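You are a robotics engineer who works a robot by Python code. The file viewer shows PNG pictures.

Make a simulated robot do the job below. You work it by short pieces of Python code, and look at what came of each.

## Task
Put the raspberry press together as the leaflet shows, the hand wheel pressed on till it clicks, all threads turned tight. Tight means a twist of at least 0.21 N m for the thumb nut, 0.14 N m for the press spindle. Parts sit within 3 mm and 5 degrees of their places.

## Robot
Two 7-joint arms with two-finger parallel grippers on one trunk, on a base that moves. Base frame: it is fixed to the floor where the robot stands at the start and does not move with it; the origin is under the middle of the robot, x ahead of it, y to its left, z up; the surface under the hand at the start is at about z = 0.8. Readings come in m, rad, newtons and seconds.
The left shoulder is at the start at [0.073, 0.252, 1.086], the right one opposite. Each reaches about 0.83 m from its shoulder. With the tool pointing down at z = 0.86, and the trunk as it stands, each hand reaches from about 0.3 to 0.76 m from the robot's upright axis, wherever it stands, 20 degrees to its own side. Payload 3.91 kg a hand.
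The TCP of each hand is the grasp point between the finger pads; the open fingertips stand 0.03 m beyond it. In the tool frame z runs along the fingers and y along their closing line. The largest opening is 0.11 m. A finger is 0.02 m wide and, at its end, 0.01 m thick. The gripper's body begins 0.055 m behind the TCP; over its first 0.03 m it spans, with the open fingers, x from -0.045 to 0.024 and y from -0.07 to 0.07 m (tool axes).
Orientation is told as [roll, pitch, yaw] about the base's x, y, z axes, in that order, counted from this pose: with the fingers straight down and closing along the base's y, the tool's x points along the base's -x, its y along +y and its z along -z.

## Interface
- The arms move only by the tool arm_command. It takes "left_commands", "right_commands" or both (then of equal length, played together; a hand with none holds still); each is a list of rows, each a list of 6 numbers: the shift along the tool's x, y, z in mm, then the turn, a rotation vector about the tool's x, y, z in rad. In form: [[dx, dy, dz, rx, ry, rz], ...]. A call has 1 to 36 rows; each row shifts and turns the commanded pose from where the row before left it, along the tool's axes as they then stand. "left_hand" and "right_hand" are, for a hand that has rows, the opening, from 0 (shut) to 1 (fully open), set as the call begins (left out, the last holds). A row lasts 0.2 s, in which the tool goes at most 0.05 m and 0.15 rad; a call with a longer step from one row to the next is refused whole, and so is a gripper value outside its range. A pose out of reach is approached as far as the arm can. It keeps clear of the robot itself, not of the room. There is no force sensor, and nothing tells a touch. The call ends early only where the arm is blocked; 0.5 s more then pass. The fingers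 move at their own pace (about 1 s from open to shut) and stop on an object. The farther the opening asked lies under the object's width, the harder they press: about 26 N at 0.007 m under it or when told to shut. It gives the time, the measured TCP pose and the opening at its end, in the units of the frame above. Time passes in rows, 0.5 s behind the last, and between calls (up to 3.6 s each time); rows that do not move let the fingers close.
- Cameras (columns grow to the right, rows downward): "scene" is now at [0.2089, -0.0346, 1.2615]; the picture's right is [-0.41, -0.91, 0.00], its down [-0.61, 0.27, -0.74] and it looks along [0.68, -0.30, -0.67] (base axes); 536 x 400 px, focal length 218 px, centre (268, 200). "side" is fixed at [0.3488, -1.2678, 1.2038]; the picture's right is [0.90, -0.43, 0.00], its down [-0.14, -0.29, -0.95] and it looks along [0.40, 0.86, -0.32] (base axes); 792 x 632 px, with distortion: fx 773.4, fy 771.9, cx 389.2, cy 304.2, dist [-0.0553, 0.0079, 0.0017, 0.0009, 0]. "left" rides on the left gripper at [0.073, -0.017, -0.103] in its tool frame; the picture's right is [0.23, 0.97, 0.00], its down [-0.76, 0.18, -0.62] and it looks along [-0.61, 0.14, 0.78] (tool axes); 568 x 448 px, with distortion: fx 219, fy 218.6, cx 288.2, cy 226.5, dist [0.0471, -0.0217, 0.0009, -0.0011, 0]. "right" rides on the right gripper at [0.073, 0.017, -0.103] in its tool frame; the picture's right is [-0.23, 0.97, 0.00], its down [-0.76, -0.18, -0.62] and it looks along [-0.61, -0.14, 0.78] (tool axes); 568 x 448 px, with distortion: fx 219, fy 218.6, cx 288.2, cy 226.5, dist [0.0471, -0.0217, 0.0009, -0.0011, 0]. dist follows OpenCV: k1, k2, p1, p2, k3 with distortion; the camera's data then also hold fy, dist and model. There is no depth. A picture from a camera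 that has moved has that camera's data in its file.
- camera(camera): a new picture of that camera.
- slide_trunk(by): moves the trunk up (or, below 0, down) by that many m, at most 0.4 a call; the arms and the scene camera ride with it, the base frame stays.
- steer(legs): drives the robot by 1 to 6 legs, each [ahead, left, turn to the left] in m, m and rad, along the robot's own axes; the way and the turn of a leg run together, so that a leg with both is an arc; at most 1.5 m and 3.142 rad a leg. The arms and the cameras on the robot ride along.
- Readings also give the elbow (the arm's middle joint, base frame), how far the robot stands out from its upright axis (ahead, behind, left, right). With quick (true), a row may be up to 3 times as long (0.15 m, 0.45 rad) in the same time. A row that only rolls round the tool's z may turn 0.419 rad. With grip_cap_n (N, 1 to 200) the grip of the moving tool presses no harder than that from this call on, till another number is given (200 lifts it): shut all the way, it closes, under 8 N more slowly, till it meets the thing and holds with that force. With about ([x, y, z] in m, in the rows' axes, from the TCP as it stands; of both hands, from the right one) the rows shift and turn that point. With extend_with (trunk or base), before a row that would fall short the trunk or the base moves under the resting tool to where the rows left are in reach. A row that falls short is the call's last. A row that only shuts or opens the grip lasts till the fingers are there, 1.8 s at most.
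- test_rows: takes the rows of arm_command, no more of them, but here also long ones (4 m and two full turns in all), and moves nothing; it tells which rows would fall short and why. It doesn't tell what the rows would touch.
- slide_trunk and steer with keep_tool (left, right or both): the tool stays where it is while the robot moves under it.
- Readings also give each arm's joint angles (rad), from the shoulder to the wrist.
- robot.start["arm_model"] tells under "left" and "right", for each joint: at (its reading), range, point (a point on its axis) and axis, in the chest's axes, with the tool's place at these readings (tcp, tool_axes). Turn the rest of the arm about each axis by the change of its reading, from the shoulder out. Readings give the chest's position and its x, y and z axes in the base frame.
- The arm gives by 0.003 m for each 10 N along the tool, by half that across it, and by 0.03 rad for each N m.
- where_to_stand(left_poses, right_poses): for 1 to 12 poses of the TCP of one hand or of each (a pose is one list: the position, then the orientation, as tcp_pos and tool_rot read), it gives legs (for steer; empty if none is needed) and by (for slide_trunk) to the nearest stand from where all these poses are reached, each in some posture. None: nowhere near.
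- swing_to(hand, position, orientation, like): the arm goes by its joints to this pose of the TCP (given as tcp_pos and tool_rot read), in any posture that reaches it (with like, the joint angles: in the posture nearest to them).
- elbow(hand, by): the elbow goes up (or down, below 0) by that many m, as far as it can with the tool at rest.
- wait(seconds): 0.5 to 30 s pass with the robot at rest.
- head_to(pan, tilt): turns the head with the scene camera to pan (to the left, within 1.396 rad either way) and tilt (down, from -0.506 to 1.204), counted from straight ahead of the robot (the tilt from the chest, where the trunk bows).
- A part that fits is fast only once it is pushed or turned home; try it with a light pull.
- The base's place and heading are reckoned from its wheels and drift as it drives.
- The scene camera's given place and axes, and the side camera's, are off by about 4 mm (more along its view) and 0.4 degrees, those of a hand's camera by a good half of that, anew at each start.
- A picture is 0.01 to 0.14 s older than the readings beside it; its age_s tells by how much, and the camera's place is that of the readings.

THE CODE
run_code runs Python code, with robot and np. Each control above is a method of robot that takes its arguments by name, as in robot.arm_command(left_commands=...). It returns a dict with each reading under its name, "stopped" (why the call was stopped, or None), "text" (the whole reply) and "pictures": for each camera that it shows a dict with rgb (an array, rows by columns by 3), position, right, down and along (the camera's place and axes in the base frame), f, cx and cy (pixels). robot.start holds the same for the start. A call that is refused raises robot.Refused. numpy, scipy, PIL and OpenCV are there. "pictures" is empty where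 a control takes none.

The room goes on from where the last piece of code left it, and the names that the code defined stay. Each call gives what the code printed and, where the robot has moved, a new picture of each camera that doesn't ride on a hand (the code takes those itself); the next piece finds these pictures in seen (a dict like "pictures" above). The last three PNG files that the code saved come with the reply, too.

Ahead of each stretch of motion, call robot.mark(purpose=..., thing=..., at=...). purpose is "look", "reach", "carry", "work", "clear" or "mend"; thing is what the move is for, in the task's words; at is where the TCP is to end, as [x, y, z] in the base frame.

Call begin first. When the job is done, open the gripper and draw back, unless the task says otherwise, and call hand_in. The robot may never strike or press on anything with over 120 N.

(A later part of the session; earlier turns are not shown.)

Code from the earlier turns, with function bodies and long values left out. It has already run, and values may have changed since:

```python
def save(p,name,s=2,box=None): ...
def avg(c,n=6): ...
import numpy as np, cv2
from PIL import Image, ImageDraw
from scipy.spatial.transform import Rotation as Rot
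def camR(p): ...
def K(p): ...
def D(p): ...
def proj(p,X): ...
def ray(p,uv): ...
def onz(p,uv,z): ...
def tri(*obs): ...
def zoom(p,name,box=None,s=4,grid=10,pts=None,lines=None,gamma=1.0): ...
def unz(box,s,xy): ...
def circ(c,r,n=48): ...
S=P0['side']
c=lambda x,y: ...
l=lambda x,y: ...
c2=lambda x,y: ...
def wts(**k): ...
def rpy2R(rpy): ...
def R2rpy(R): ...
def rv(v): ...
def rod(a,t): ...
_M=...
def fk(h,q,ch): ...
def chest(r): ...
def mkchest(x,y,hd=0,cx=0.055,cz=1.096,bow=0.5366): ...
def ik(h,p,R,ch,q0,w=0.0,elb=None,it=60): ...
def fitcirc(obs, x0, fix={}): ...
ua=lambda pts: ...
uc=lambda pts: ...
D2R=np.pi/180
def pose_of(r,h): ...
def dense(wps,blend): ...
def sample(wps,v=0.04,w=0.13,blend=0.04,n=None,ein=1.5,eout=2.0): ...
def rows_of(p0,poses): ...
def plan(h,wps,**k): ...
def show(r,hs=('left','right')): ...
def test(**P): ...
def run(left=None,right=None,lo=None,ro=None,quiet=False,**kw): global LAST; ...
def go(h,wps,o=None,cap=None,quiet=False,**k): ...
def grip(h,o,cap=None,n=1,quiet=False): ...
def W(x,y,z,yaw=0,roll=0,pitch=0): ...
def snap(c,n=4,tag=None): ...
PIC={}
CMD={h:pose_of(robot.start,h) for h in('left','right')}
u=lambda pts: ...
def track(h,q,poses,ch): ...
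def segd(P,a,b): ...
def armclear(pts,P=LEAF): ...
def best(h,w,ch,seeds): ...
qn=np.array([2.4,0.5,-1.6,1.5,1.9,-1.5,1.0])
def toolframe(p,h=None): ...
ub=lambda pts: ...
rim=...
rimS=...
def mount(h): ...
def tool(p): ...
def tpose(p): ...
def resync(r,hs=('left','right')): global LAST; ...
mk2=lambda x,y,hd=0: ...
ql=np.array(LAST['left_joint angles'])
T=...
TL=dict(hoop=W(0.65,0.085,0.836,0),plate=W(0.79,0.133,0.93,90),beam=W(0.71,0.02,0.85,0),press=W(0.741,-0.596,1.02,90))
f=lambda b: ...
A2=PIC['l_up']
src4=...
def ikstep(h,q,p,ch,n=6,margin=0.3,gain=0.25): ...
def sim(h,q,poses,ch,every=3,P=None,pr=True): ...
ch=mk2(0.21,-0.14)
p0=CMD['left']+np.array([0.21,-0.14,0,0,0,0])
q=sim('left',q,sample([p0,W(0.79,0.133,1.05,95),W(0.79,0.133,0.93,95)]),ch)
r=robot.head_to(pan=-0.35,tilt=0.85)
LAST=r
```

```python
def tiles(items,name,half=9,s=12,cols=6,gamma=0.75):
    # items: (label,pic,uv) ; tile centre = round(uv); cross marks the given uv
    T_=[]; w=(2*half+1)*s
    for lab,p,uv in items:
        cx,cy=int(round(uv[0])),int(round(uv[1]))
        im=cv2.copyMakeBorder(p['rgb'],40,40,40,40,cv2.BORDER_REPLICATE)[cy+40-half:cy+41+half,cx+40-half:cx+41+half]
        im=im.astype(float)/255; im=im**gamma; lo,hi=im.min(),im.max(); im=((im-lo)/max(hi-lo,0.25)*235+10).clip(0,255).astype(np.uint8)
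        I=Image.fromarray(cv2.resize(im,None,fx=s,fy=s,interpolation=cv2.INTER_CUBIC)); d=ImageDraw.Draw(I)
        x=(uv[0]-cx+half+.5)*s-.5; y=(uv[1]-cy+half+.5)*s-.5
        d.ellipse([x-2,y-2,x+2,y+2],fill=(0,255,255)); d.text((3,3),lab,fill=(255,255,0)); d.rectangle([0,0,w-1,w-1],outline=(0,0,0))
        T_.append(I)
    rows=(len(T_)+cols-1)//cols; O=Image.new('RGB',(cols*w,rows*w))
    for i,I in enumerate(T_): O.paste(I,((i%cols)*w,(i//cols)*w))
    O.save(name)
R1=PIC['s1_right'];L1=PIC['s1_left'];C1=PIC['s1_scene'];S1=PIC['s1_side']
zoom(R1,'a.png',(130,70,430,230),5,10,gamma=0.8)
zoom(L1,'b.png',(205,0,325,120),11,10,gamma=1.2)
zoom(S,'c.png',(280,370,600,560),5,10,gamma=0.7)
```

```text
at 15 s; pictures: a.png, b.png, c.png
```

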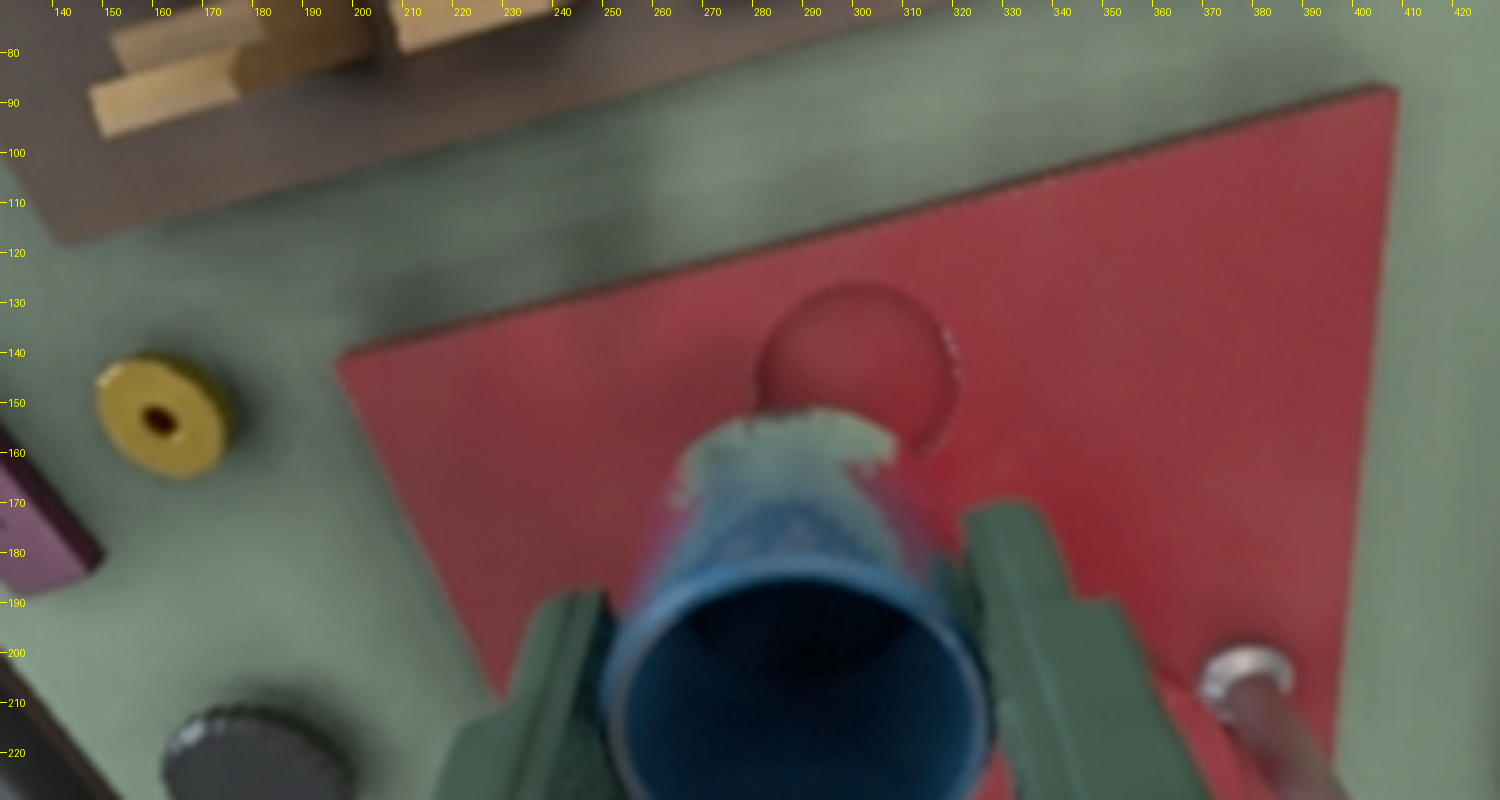

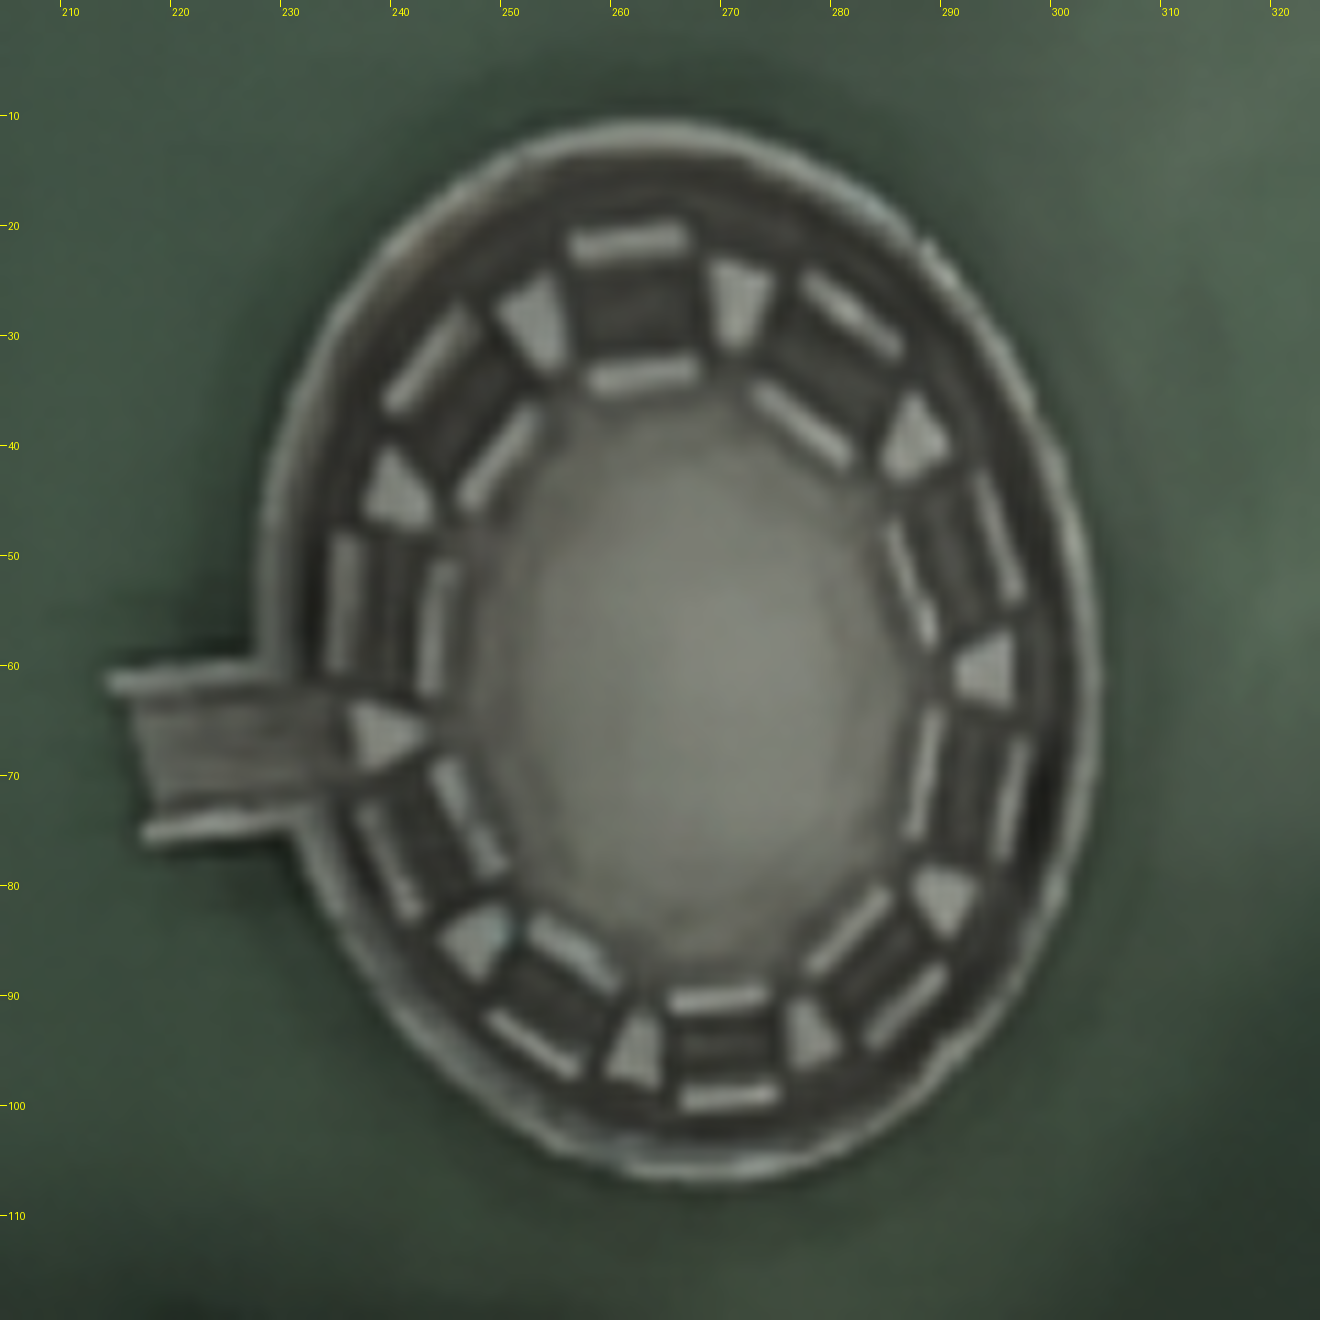

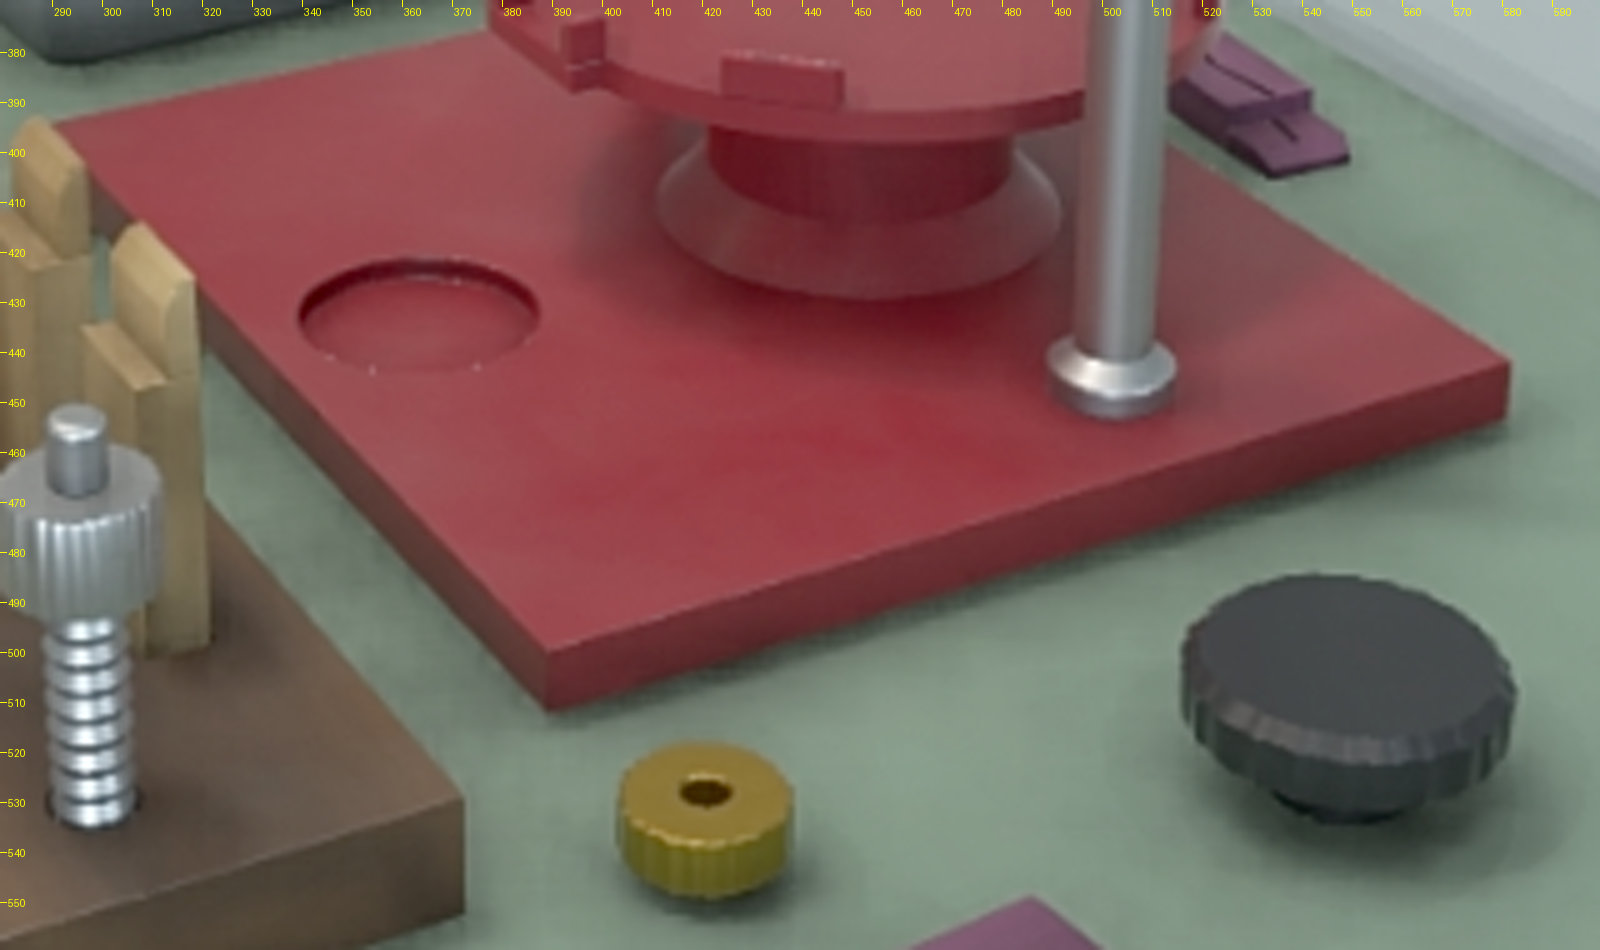

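```python
OBS={}
def ob(tag,box,s,**pts):
    for n,xy in pts.items(): OBS[(tag,n)]=unz(box,s,xy)
ob('s0_side',(280,370),5,baseFL=(52,123),baseFR=(548,652),baseFRb=(550,712),baseBR=(1510,361),baseBRb=(1507,419),rackBR=(463,798),rackBRb=(464,912),nut1=(706,791),peg=(77,420),recess=(420,314))
ob('s0_side',(80,180),3,postL=(991,56),postR=(1296,158),shL=(992,145),shR=(1292,265),rackFL=(237,694),rackFLb=(241,748),rackFR=(498,1163),rackFRb=(504,1239),nut2=(1733,847),wheel=(1408,962))
ob('s0_side',(175,190),9,stem=(988,113),beamF=(328,742),beamB=(1243,615),bush=(797,640))
ob('s0_scene',(310,80),6,postL=(177,141),postR=(452,89),rackFL=(420,855),rackFLb=(410,888),rackFR=(840,670),baseFL=(218,675),peg=(788,513),wheel=(490,422),nut2=(303,347),rackBL=(255,715))
ob('s0_right',(110,130),5,rackFL=(878,215),rackFLb=(877,197),rackFR=(264,372),baseFL=(935,470),rackBL=(938,410),recess=(735,567))
ob('s1_right',(130,70),5,baseFL=(1400,91),baseFR=(333,367),rackBR=(63,247),nut1=(160,420),recess=(858,378))
ob('s1_right',(0,0),2.5,rackBL=(1081,96),peg=(181,135),wheel=(452,568))
ob('s1_scene',(0,0),3,postL=(1004,457),postR=(1187,408),baseFL=(1010,750),baseFR=(1214,664),baseBL=(898,584),nut1=(1248,650),nut2=(1099,496),recess=(1096,678),rackBL=(1027,790),stem=(228,705),beamF=(430,908),beamB=(423,709),bush=(423,796),peg=(1351,690))
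ob('s1_left',(0,0),2.5,beamF=(768,399),beamB=(567,343),bush=(671,374),stem=(546,498))
ob('a_left',(20,0),6,beamF=(1123,160),stem=(101,505))
ob('l_up',(0,0),2.5,beamF=(557,74),bush=(406,20),stem=(220,183))
ob('a_right',(0,0),2.5,rackFR=(317,579),rackFRb=(338,554))
ob('cup_grip',(180,100),5,rackFL=(1086,648),rackFLb=(1035,567))
ob('cup_up',(180,100),5,rackFL=(920,376),rackFLb=(895,337))
items=[(t+' '+n,PIC[t],uv) for (t,n),uv in OBS.items()]
print(len(items))
tiles(items[:35],'a.png',half=7,s=14,cols=7); tiles(items[35:],'b.png',half=7,s=14,cols=7)
```

```text
77
at 15 s; pictures: a.png, b.png
```

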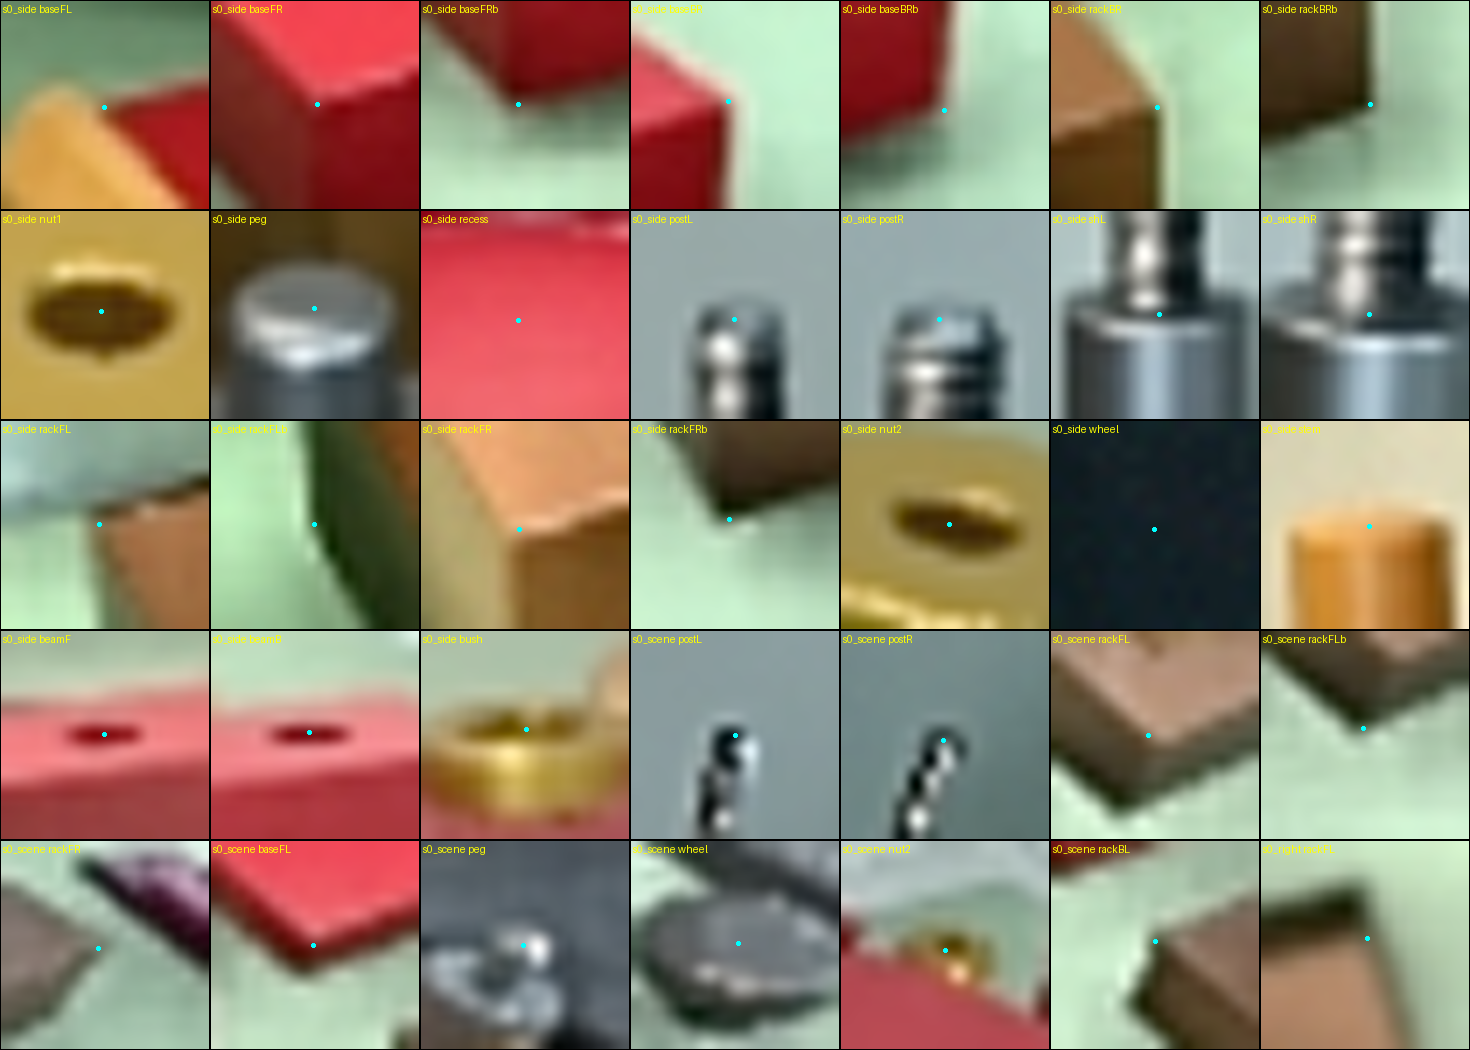

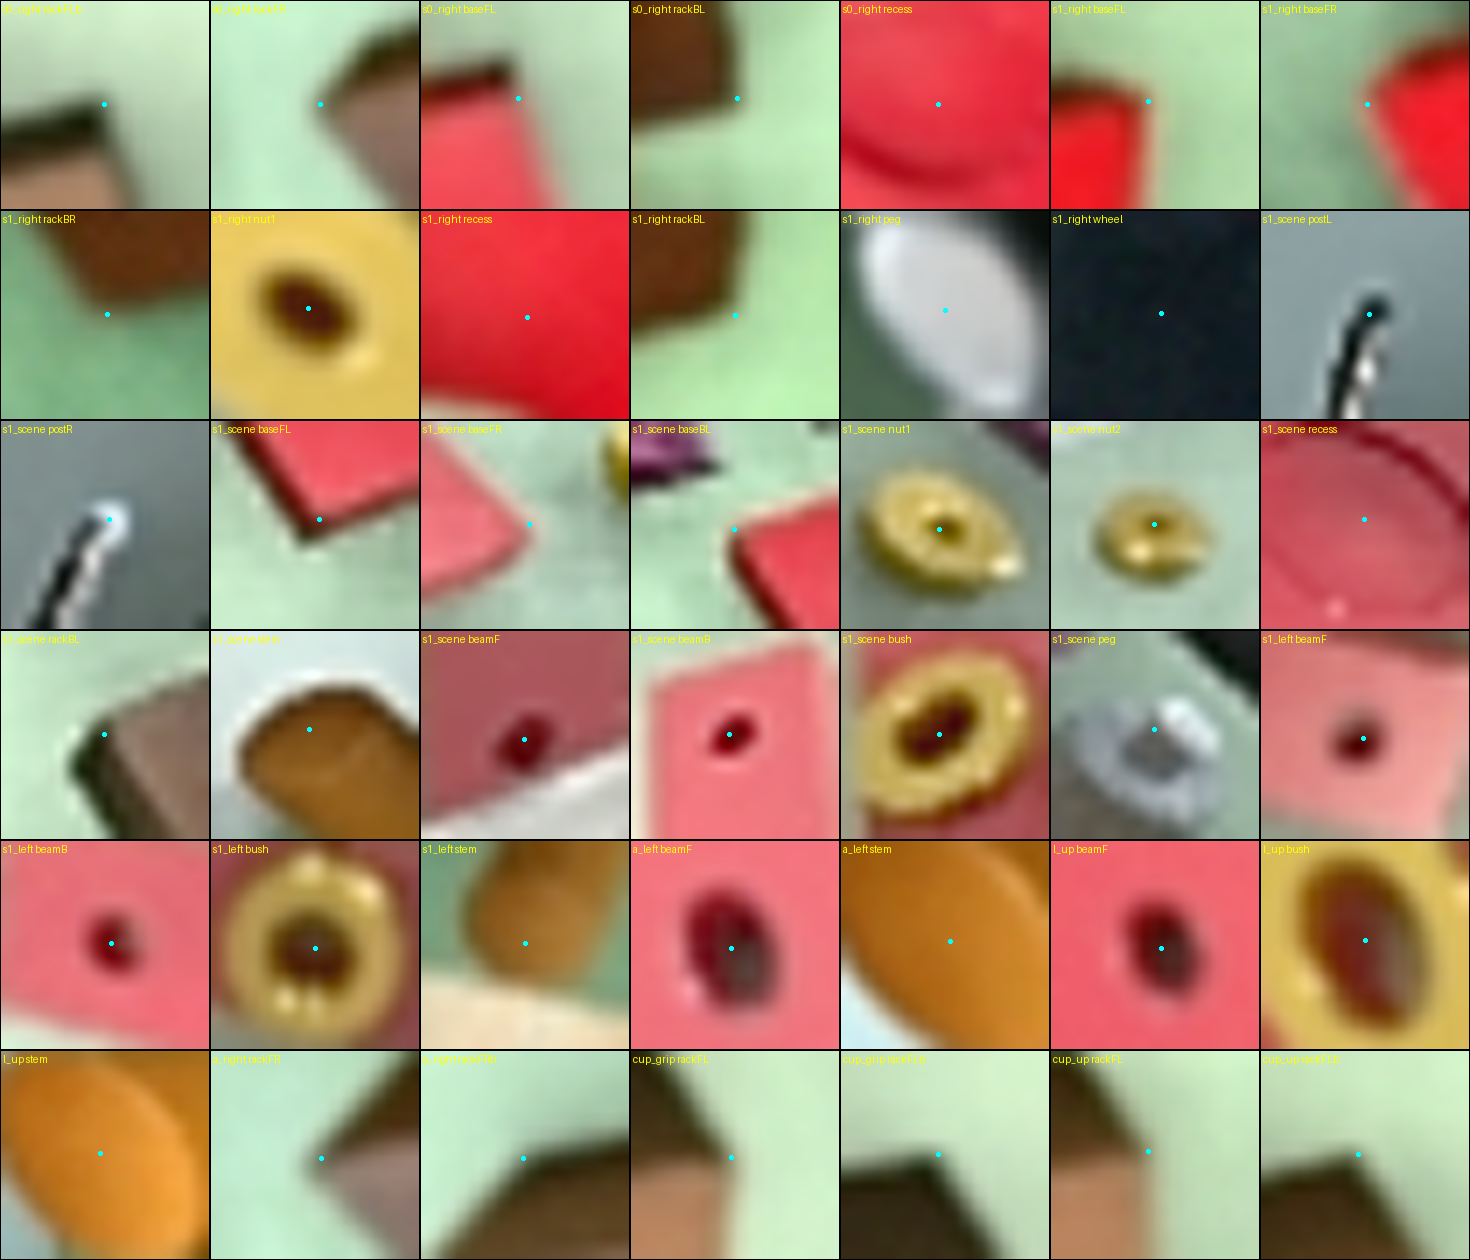

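```python
for k,d in {('s0_side','rackFL'):(-.5,-.8),('s0_side','rackFR'):(-.5,.9),('s0_scene','rackFL'):(1,.7),('s1_scene','baseFR'):(.3,.7),('s1_scene','peg'):(1.5,-.5),('s1_left','stem'):(0,-1.2),('a_right','rackFR'):(-1.2,.5),('s1_right','baseFR'):(0,-.8),('s0_side','postL'):(.4,-.2),('s0_side','postR'):(.3,-.2),('s0_side','peg'):(0,-.3)}.items(): OBS[k]=OBS[k]+d
src5='''
from scipy.sparse import lil_matrix
def wrap(a): return (a+np.pi)%(2*np.pi)-np.pi
def toolest(p,h=None):
    # mean of the reading and the camera's own pose
    h=h or p['cam']; a=pose_of(p['state'],h)
    if p['cam']==h:
        b=tpose(p); b[3:]=a[3:]+wrap(b[3:]-a[3:]); a=(a+b)/2
    return a
def driftT(d,p):
    o=np.r_[p['state']['robot x, y, heading'][:2],0]; R=rv([0,0,d[2]]); return R,o+np.r_[d[:2],0]-R@o
def campose(p,mnt,noise=np.zeros(6),drift=np.zeros(3)):
    q={k:p[k] for k in ('f','cx','cy','fy','dist','rgb','cam') if k in p}
    if p['cam'] in('left','right'):
        a=toolest(p); t=a[:3]+noise[:3]; R=rv(noise[3:])@rpy2R(a[3:]); mp,mR=mount(p['cam'])
        Rd,td=driftT(drift,p); t=Rd@t+td; R=Rd@R; q['tool']=(t,R)
        pos=t+R@(mp+mnt[:3]); Rc=R@mR@rv(mnt[3:])
    else:
        Rc=camR(p); pos=p['position']+Rc@mnt[:3]; Rc=Rc@rv(mnt[3:])
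        if p['cam']=='scene':
            pos=pos+noise[:3]; Rc=rv(noise[3:])@Rc; Rd,td=driftT(drift,p); pos=Rd@pos+td; Rc=Rd@Rc
    q['position']=pos; q['right'],q['down'],q['along']=Rc.T
    return q
def toolcam(h,mnt=None):
    mnt=V['m_'+h] if mnt is None else mnt
    p=PIC['s0_'+h]; q={k:p[k] for k in ('f','cx','cy','fy','dist')}; mp,mR=mount(h)
    q['position']=mp+mnt[:3]; q['right'],q['down'],q['along']=(mR@rv(mnt[3:])).T
    return q
def cam(tag,Vv=None):
    Vv=Vv or V; p=PIC[tag]
    return campose(p,Vv['m_'+p['cam']],Vv.get('n_'+tag,np.zeros(6)),Vv.get('d_%d'%p['stand'],np.zeros(3)))
def loc(fr,xyz):
    xyz=np.asarray(xyz,float); return xyz@rv([0,0,fr[2]]).T+np.r_[fr[:2],0]
class Rec(dict):
    def __init__(s,d): super().__init__(d); s.used=set()
    def __getitem__(s,k): s.used.add(k); return super().__getitem__(k)
    def get(s,k,d=None):
        if k in s: s.used.add(k)
        return super().get(k,d)
def solve(terms,free=None,it=8,pr=False):
    # terms: functions of V giving weighted residuals; Gauss-Newton with soft-l1 weights
    deps=[]
    for f in terms:
        Rr_=Rec(V); f(Rr_); deps.append([k for k in Rr_.used if free is None or k in free])
    keys=sorted({k for d in deps for k in d}); idx={}; n=0
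    for k in keys: idx[k]=n; n+=len(V[k])
    for _ in range(it):
        H=np.zeros((n,n)); g=np.zeros(n); cost=0; m=0
        for f,d in zip(terms,deps):
            if not d: continue
            r=np.ravel(f(V)); cols=[];J=[]
            for k in d:
                for j in range(len(V[k])):
                    V[k][j]+=1e-6; J.append((np.ravel(f(V))-r)/1e-6); V[k][j]-=1e-6; cols.append(idx[k]+j)
            J=np.array(J).T; w=1/np.sqrt(1+(r/1.5)**2) if not getattr(f,'prior',0) else np.ones(len(r))
            H[np.ix_(cols,cols)]+=J.T@(J*w[:,None]); g[cols]+=J.T@(r*w); cost+=np.sum(r*r*w); m+=len(r)
        dx=-np.linalg.solve(H+np.eye(n)*1e-3,g)
        for k in keys: V[k]+=dx[idx[k]:idx[k]+len(V[k])]
        if np.abs(dx).max()<2e-6: break
    sd=np.sqrt(np.diag(np.linalg.inv(H+np.eye(n)*1e-3)))
    SD.update({k:sd[idx[k]:idx[k]+len(V[k])] for k in keys})
    if pr: print('cost',round(cost,1),'n',m,'unknown',n)
def prior(k,mean,sd):
    f=lambda Vv:(Vv[k]-np.array(mean))/np.array(sd); f.prior=1; return f
'''
open('lib5.py','w').write(src5); exec(src5)
V={};SD={}
for c_ in ('left','right','scene','side'): V['m_'+c_]=np.zeros(6)
V['d_1']=np.zeros(3)
V['press']=np.array([0.741,-0.596,0.043]); V['pdim']=np.array([-0.14,0.085,0.12,0.8155,-0.107,0.095,1.041,1.007]); V['zt']=np.array([0.802])
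V['rack']=np.array([0.507,-0.62,0.043]); V['rdim']=np.array([0.054,0.15,0.823])
def P3(n,Vv):
    if n[:4]=='base' or n in('recess','postL','postR','shL','shR'):
        xf,xb,w,z,xr,yp,zp,zs=Vv['pdim']
        if n[:4]=='base': l=[xf if n[4]=='F' else xb,w if n[5]=='L' else -w,Vv['zt'][0] if n[-1]=='b' else z]
        else: l=dict(recess=[xr,0,z],postL=[0,yp,zp],postR=[0,-yp,zp],shL=[0,yp,zs],shR=[0,-yp,zs])[n]
        return loc(Vv['press'],l)
    if n[:4]=='rack':
        a,b,z=Vv['rdim']; return loc(Vv['rack'],[-a if n[4]=='F' else a,b if n[5]=='L' else -b,Vv['zt'][0] if n[-1]=='b' else z])
    if n in PFUN: return PFUN[n](Vv)
    return Vv['p_'+n]
PFUN={}
for n,x in dict(nut1=(.609,-.778,.815),nut2=(.869,-.78,.815),peg=(.51,-.746,.896),wheel=(.72,-.8,.827),stem=(.79,.13,.922),beamF=(.615,.013,.835),beamB=(.805,.025,.835),bush=(.71,.02,.84)).items(): V['p_'+n]=np.array(x)
TOBS=[('right',[.01,.0375,.03],(343.06,167.3)),('right',[.01,-.0375,.03],(231.8,190.8))]
FOBS=[('a_side','a_right',[.01,-.0475,.03],(100.6,392.25)),('a_side','a_right',[-.01,-.0475,.03],(124.6,387.1))]
EXTRA=[]
def terms():
    T=[]
    for c_ in ('left','right'): T.append(prior('m_'+c_,0,[.0015]*3+[.003]*3))
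    for c_ in ('scene','side'): T.append(prior('m_'+c_,0,[.003,.003,.005]+[.005]*3))
    for k in list(V):
        if k[:2]=='d_': T.append(prior(k,0,[.01,.01,.02]))
    for t in {t for t,n in OBS}|set(USED):
        if PIC[t]['cam']!='side': V.setdefault('n_'+t,np.zeros(6)); T.append(prior('n_'+t,0,[.0007]*3+[.001]*3))
    for (t,n),uv in OBS.items(): T.append(lambda Vv,t=t,n=n,uv=uv:(proj(cam(t,Vv),P3(n,Vv))-uv)/(0.9 if n in('wheel','stem') else 0.45))
    for h,x,uv in TOBS: T.append(lambda Vv,h=h,x=x,uv=uv:(proj(toolcam(h,Vv['m_'+h]),x)-uv)/0.5)
    for t,t2,x,uv in FOBS:
        def f(Vv,t=t,t2=t2,x=x,uv=uv):
            a,R=cam(t2,Vv)['tool']; return (proj(cam(t,Vv),a+R@x)-uv)/0.9
        T.append(f)
    return T+EXTRA
USED=[]
solve(terms(),pr=True)
def rep(keys=None):
    for k in keys or V:
        if keys or k[:2]!='n_': print(k,V[k],'+-',(SD.get(k,0*V[k])*1000).round(1))
rep()
for (t,n),uv in OBS.items():
    e=proj(cam(t),P3(n,V))-uv
    if np.abs(e).max()>0.8: print(t,n,e)
```

```text
cost 83.2 n 249 unknown 129
m_left [ 0.0008 -0.0009 -0.0001  0.0005 -0.0021  0.0014] +- [1.3 1.3 1.3 2.5 2.5 2.6]
m_right [ 0.0011  0.0004 -0.0001 -0.0012 -0.0008 -0.0034] +- [0.5 0.4 0.6 1.9 2.  1.9]
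m_scene [-0.0003  0.      0.0028 -0.0056  0.0001 -0.0097] +- [1.8 1.7 1.7 2.5 2.3 1.8]
m_side [ 0.0011  0.0025  0.001  -0.0036  0.0011  0.0035] +- [1.7 1.3 2.2 1.5 2.  1.6]
d_1 [ 0.001  -0.0032 -0.0003] +- [1.  1.  1.6]
press [ 0.744  -0.5962  0.0452] +- [1.2 0.9 2.4]
pdim [-0.1442  0.0798  0.1244  0.8121 -0.1093  0.0947  1.0354  1.0009] +- [0.6 0.9 0.4 0.9 0.7 0.5 0.9 0.9]
zt [0.7981] +- [0.9]
rack [ 0.5075 -0.6223  0.0463] +- [0.7 0.7 2. ]
rdim [0.0545 0.1517 0.8204] +- [0.2 0.4 0.8]
p_nut1 [ 0.6114 -0.7767  0.8119] +- [1.1 1.  0.9]
p_nut2 [ 0.8718 -0.7805  0.8107] +- [1.8 1.5 1.3]
p_peg [ 0.5134 -0.748   0.893 ] +- [0.8 0.9 0.8]
p_wheel [ 0.7221 -0.8044  0.8233] +- [1.6 1.4 1.3]
p_stem [0.7945 0.1372 0.9124] +- [2.3 2.2 1.9]
p_beamF [0.6193 0.0205 0.8262] +- [1.5 1.7 1.5]
p_beamB [0.8094 0.029  0.8264] +- [2.  2.1 1.7]
p_bush [0.7141 0.0241 0.8339] +- [1.7 1.8 1.5]
s0_side baseFL [-0.8857  0.2336]
s0_side baseFRb [-0.197   1.0905]
s0_right rackBL [0.2593 1.0045]
s1_right recess [-0.0734  2.3461]
s1_right wheel [0.2446 1.7058]
s1_scene postL [ 0.826  -0.0908]
s1_scene rackBL [-0.4064 -1.3345]
at 15 s; pictures: none, as the robot has not moved
```

```python
del OBS[('s1_right','recess')]
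solve(terms(),pr=True); rep(['press','pdim','zt','d_1','n_s1_right'])
cR=cam('s1_right'); cS=cam('s0_side')
ua=lambda pts:unz((130,70),5,pts); uc=lambda pts:unz((280,370),5,pts)
recR=ua([(755,385),(772,325),(815,292),(860,282),(910,294),(946,330),(960,375),(946,425),(922,455)])
recS=uc([(298,318),(330,278),(420,257),(500,275),(540,312),(477,368),(372,371),(330,357)])
zb=V['pdim'][3]
print(fitcirc([(cR,recR)],[.635,-.6,zb,.025],{'z':zb}),fitcirc([(cS,recS)],[.635,-.6,zb,.025],{'z':zb}),P3('recess',V))
# cup in tool frame
tc=toolcam('right'); rimT=unz((180,100),5,[(349,560),(375,480),(450,425),(545,404),(650,425),(720,490),(744,580),(715,660),(640,715),(545,732),(450,712),(380,655)])
print('cup rim in tool',fitcirc([(tc,rimT)],[0,0,0,.024],{'r':.024}),fitcirc([(tc,rimT)],[0,0,0,.024],{'z':0.002}))
print('cup before',fitcirc([(cam('a_right'),rim),(cam('s0_side'),rimS)],[.395,-.548,.85,.024]), cam('cup_grip')['tool'][0])
ub=lambda pts:unz((365,315),9,pts)
pl=ub([(300,265),(450,218),(600,197),(750,190),(1050,215),(1190,258),(1360,335),(1180,655),(1000,686),(850,695),(480,660),(370,630)])
x,e=fitcirc([(cS,pl)],[*V['press'][:2],.875,.078],{'x':V['press'][0],'y':V['press'][1]}); print('platform',x,e); ZP=x[2]
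def toloc(X,fr=None):
    fr=V['press'] if fr is None else fr; return (np.asarray(X)-np.r_[fr[:2],0])@rv([0,0,fr[2]])
print('key plate corners',toloc(onz(cS,ub([(112,515),(258,625)]),ZP)))
for n,uv in dict(lugBL=[(830,130),(1012,147)],lugFL=[(215,257),(150,318)],lugFR=[(535,595),(752,618)],lugBR=[(1450,388),(1425,460)],k1=[(112,425),(185,413)],k2=[(247,540),(322,528)]).items():
    l=toloc(onz(cS,ub(uv),ZP+0.009)); print(n,l.round(4).tolist(),np.linalg.norm(l.mean(0)[:2]).round(4))
print(cam('s1_right')['tool'],CMD)
```

```text
cost 73.1 n 247 unknown 129
press [ 0.744  -0.5962  0.0457] +- [1.2 0.9 2.5]
pdim [-0.1443  0.0799  0.1244  0.8122 -0.1086  0.0947  1.0356  1.0011] +- [0.6 0.9 0.4 0.9 0.7 0.5 0.9 0.9]
zt [0.7981] +- [0.9]
d_1 [ 0.0009 -0.0031 -0.0003] +- [1.  1.  1.6]
n_s1_right [-0.0003 -0.0002  0.0001 -0.0003 -0.0001  0.0001] +- [0.6 0.6 0.6 1.  1.  0.9]
(array([ 0.6342, -0.6015,  0.8122,  0.0253]), np.float64(0.32414845870072584)) (array([ 0.6353, -0.6013,  0.8122,  0.0255]), np.float64(0.24440968895669557)) [ 0.6356 -0.6012  0.8122]
cup rim in tool (array([-0.0016, -0.0002,  0.0036,  0.024 ]), np.float64(0.4292350324764581)) (array([-0.0005,  0.0001,  0.002 ,  0.0236]), np.float64(0.42923503483532804))
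cup before (array([ 0.3991, -0.5504,  0.8474,  0.0245]), np.float64(0.2950407871426096)) [ 0.3964 -0.551   0.8528]
platform [ 0.744  -0.5962  0.8715  0.0779] 0.33878321654193916
key plate corners [[-0.085   0.0141  0.8715]
 [-0.0846 -0.0211  0.8715]]
lugBL [[0.0453, 0.0622, 0.8805], [0.0627, 0.0456, 0.8805]] 0.0763
lugFL [[-0.0466, 0.0607, 0.8805], [-0.063, 0.0466, 0.8805]] 0.0767
lugFR [[-0.0631, -0.046, 0.8805], [-0.0451, -0.0626, 0.8805]] 0.0766
lugBR [[0.0628, -0.0466, 0.8805], [0.0469, -0.0626, 0.8805]] 0.0774
k1 [[-0.0823, 0.0192, 0.8805], [-0.0731, 0.0183, 0.8805]] 0.0799
k2 [[-0.0841, -0.0176, 0.8805], [-0.075, -0.0187, 0.8805]] 0.0816
(array([ 0.6127, -0.613 ,  0.9875]), array([[-0.999 , -0.0437,  0.0019],
       [-0.0436,  0.999 ,  0.0013],
       [-0.002 ,  0.0012, -1.    ]])) {'left': array([ 0.6986, -0.0837,  1.239 , -0.0009,  0.0009,  1.6593]), 'right': array([ 0.6124, -0.6096,  0.9864,  0.0011, -0.0011,  0.0446])}
at 15 s; pictures: none, as the robot has not moved
```

```python
OFF={}
def setoff(tag,pr=True):
    p=PIC[tag]; h=p['cam']; t,R=cam(tag)['tool']; o=np.r_[t,R2rpy(R)]-p['cmd'][h]; o[3:]=wrap(o[3:]); OFF[h]=o
    if pr: print('off',h,(o*1000).round(1))
def Wc(h,*a,**k): return W(*a,**k)-OFF[h]
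setoff('s1_right'); setoff('s1_left')
TH=V['press'][2]/D2R
c=loc(V['press'],[-0.1087-0.005-0.002,0,0])
pr=plan('right',[Wc('right',c[0],c[1],0.95,TH),Wc('right',c[0],c[1],0.8725,TH)],v=0.025,blend=0.03,eout=3)
pl=plan('left',[Wc('left',0.7945,0.137,1.12,40),Wc('left',0.7945,0.137,1.0,20)],blend=0.1)
test(left=pl,right=pr)
sim('left',LAST['left_joint angles'],pl,chest(LAST))
pr=plan('right',[Wc('right',c[0],c[1],0.95,TH),Wc('right',c[0],c[1],0.8725,TH)],n=len(pl),blend=0.03,eout=4)
robot.mark(purpose='carry',thing='blue cup',at=[float(x) for x in pr[-1][:3]])
r=run(left=pl,right=pr,lo=0.05)
for c_ in ('left','right','side'): snap(c_,tag='b_'+c_)
zoom(PIC['b_left'],'a.png',None,2.5,50,gamma=0.8);zoom(PIC['b_right'],'b.png',(130,60,450,280),4.5,10,gamma=0.8);zoom(PIC['b_side'],'c.png',(300,330,440,470),8,10,gamma=0.7)
```

```text
off right [ 0.3 -3.4  1.2  0.1 -0.9 -0.9]
off left [ 1.2 -3.2 -0.1 -0.1 -0.4  0.5]
left 12 every row is in reach
right 7 every row is in reach
  2 [ 0.727 -0.016  1.203] 78 q [ 2.3   0.51 -1.48  1.48 -1.27  1.85 -0.74] elb [0.552 0.22  1.299] err 0.0 clear 0.202
  5 [0.765 0.073 1.155] 56 q [ 2.25  0.66 -1.58  1.44 -1.35  1.78 -1.36] elb [0.535 0.267 1.275] err 0.0 clear 0.201
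  8 [0.79  0.132 1.077] 34 q [ 2.13  0.75 -1.63  1.39 -1.45  1.66 -1.91] elb [0.527 0.29  1.236] err 0.0 clear 0.192
  11 [0.793 0.14  1.   ] 20 q [ 2.    0.77 -1.67  1.4  -1.52  1.52 -2.17] elb [0.527 0.295 1.203] err 0.0 clear 0.178
  min clear 0.178 max err 0.0
left tcp [0.7935 0.1395 1.0009] rpy [ 0.17  0.34 20.05] err mm [ 0.2 -0.7  0.8] mrad [3. 6. 1.] open 0.0501 q [ 2.    0.76 -1.65  1.39 -1.52  1.54 -2.17] elb [0.5291, 0.2978, 1.1975]
right tcp [ 0.6272 -0.5987  0.8734] rpy [ 0.   -0.11  2.46] err mm [-1.  -0.7  2.1] mrad [ 0. -3. -4.] open 0.0473 q [ 0.71  1.15 -0.44  1.9   1.17 -1.63  0.44] elb [0.3443, -0.7114, 1.0559]
t 17.5 stopped None base [0.2158, -0.1656, 0.004] chest [0.2486, -0.1644, 1.1938] 0.372
at 18 s; pictures: scene, side, a.png, b.png, c.png
```

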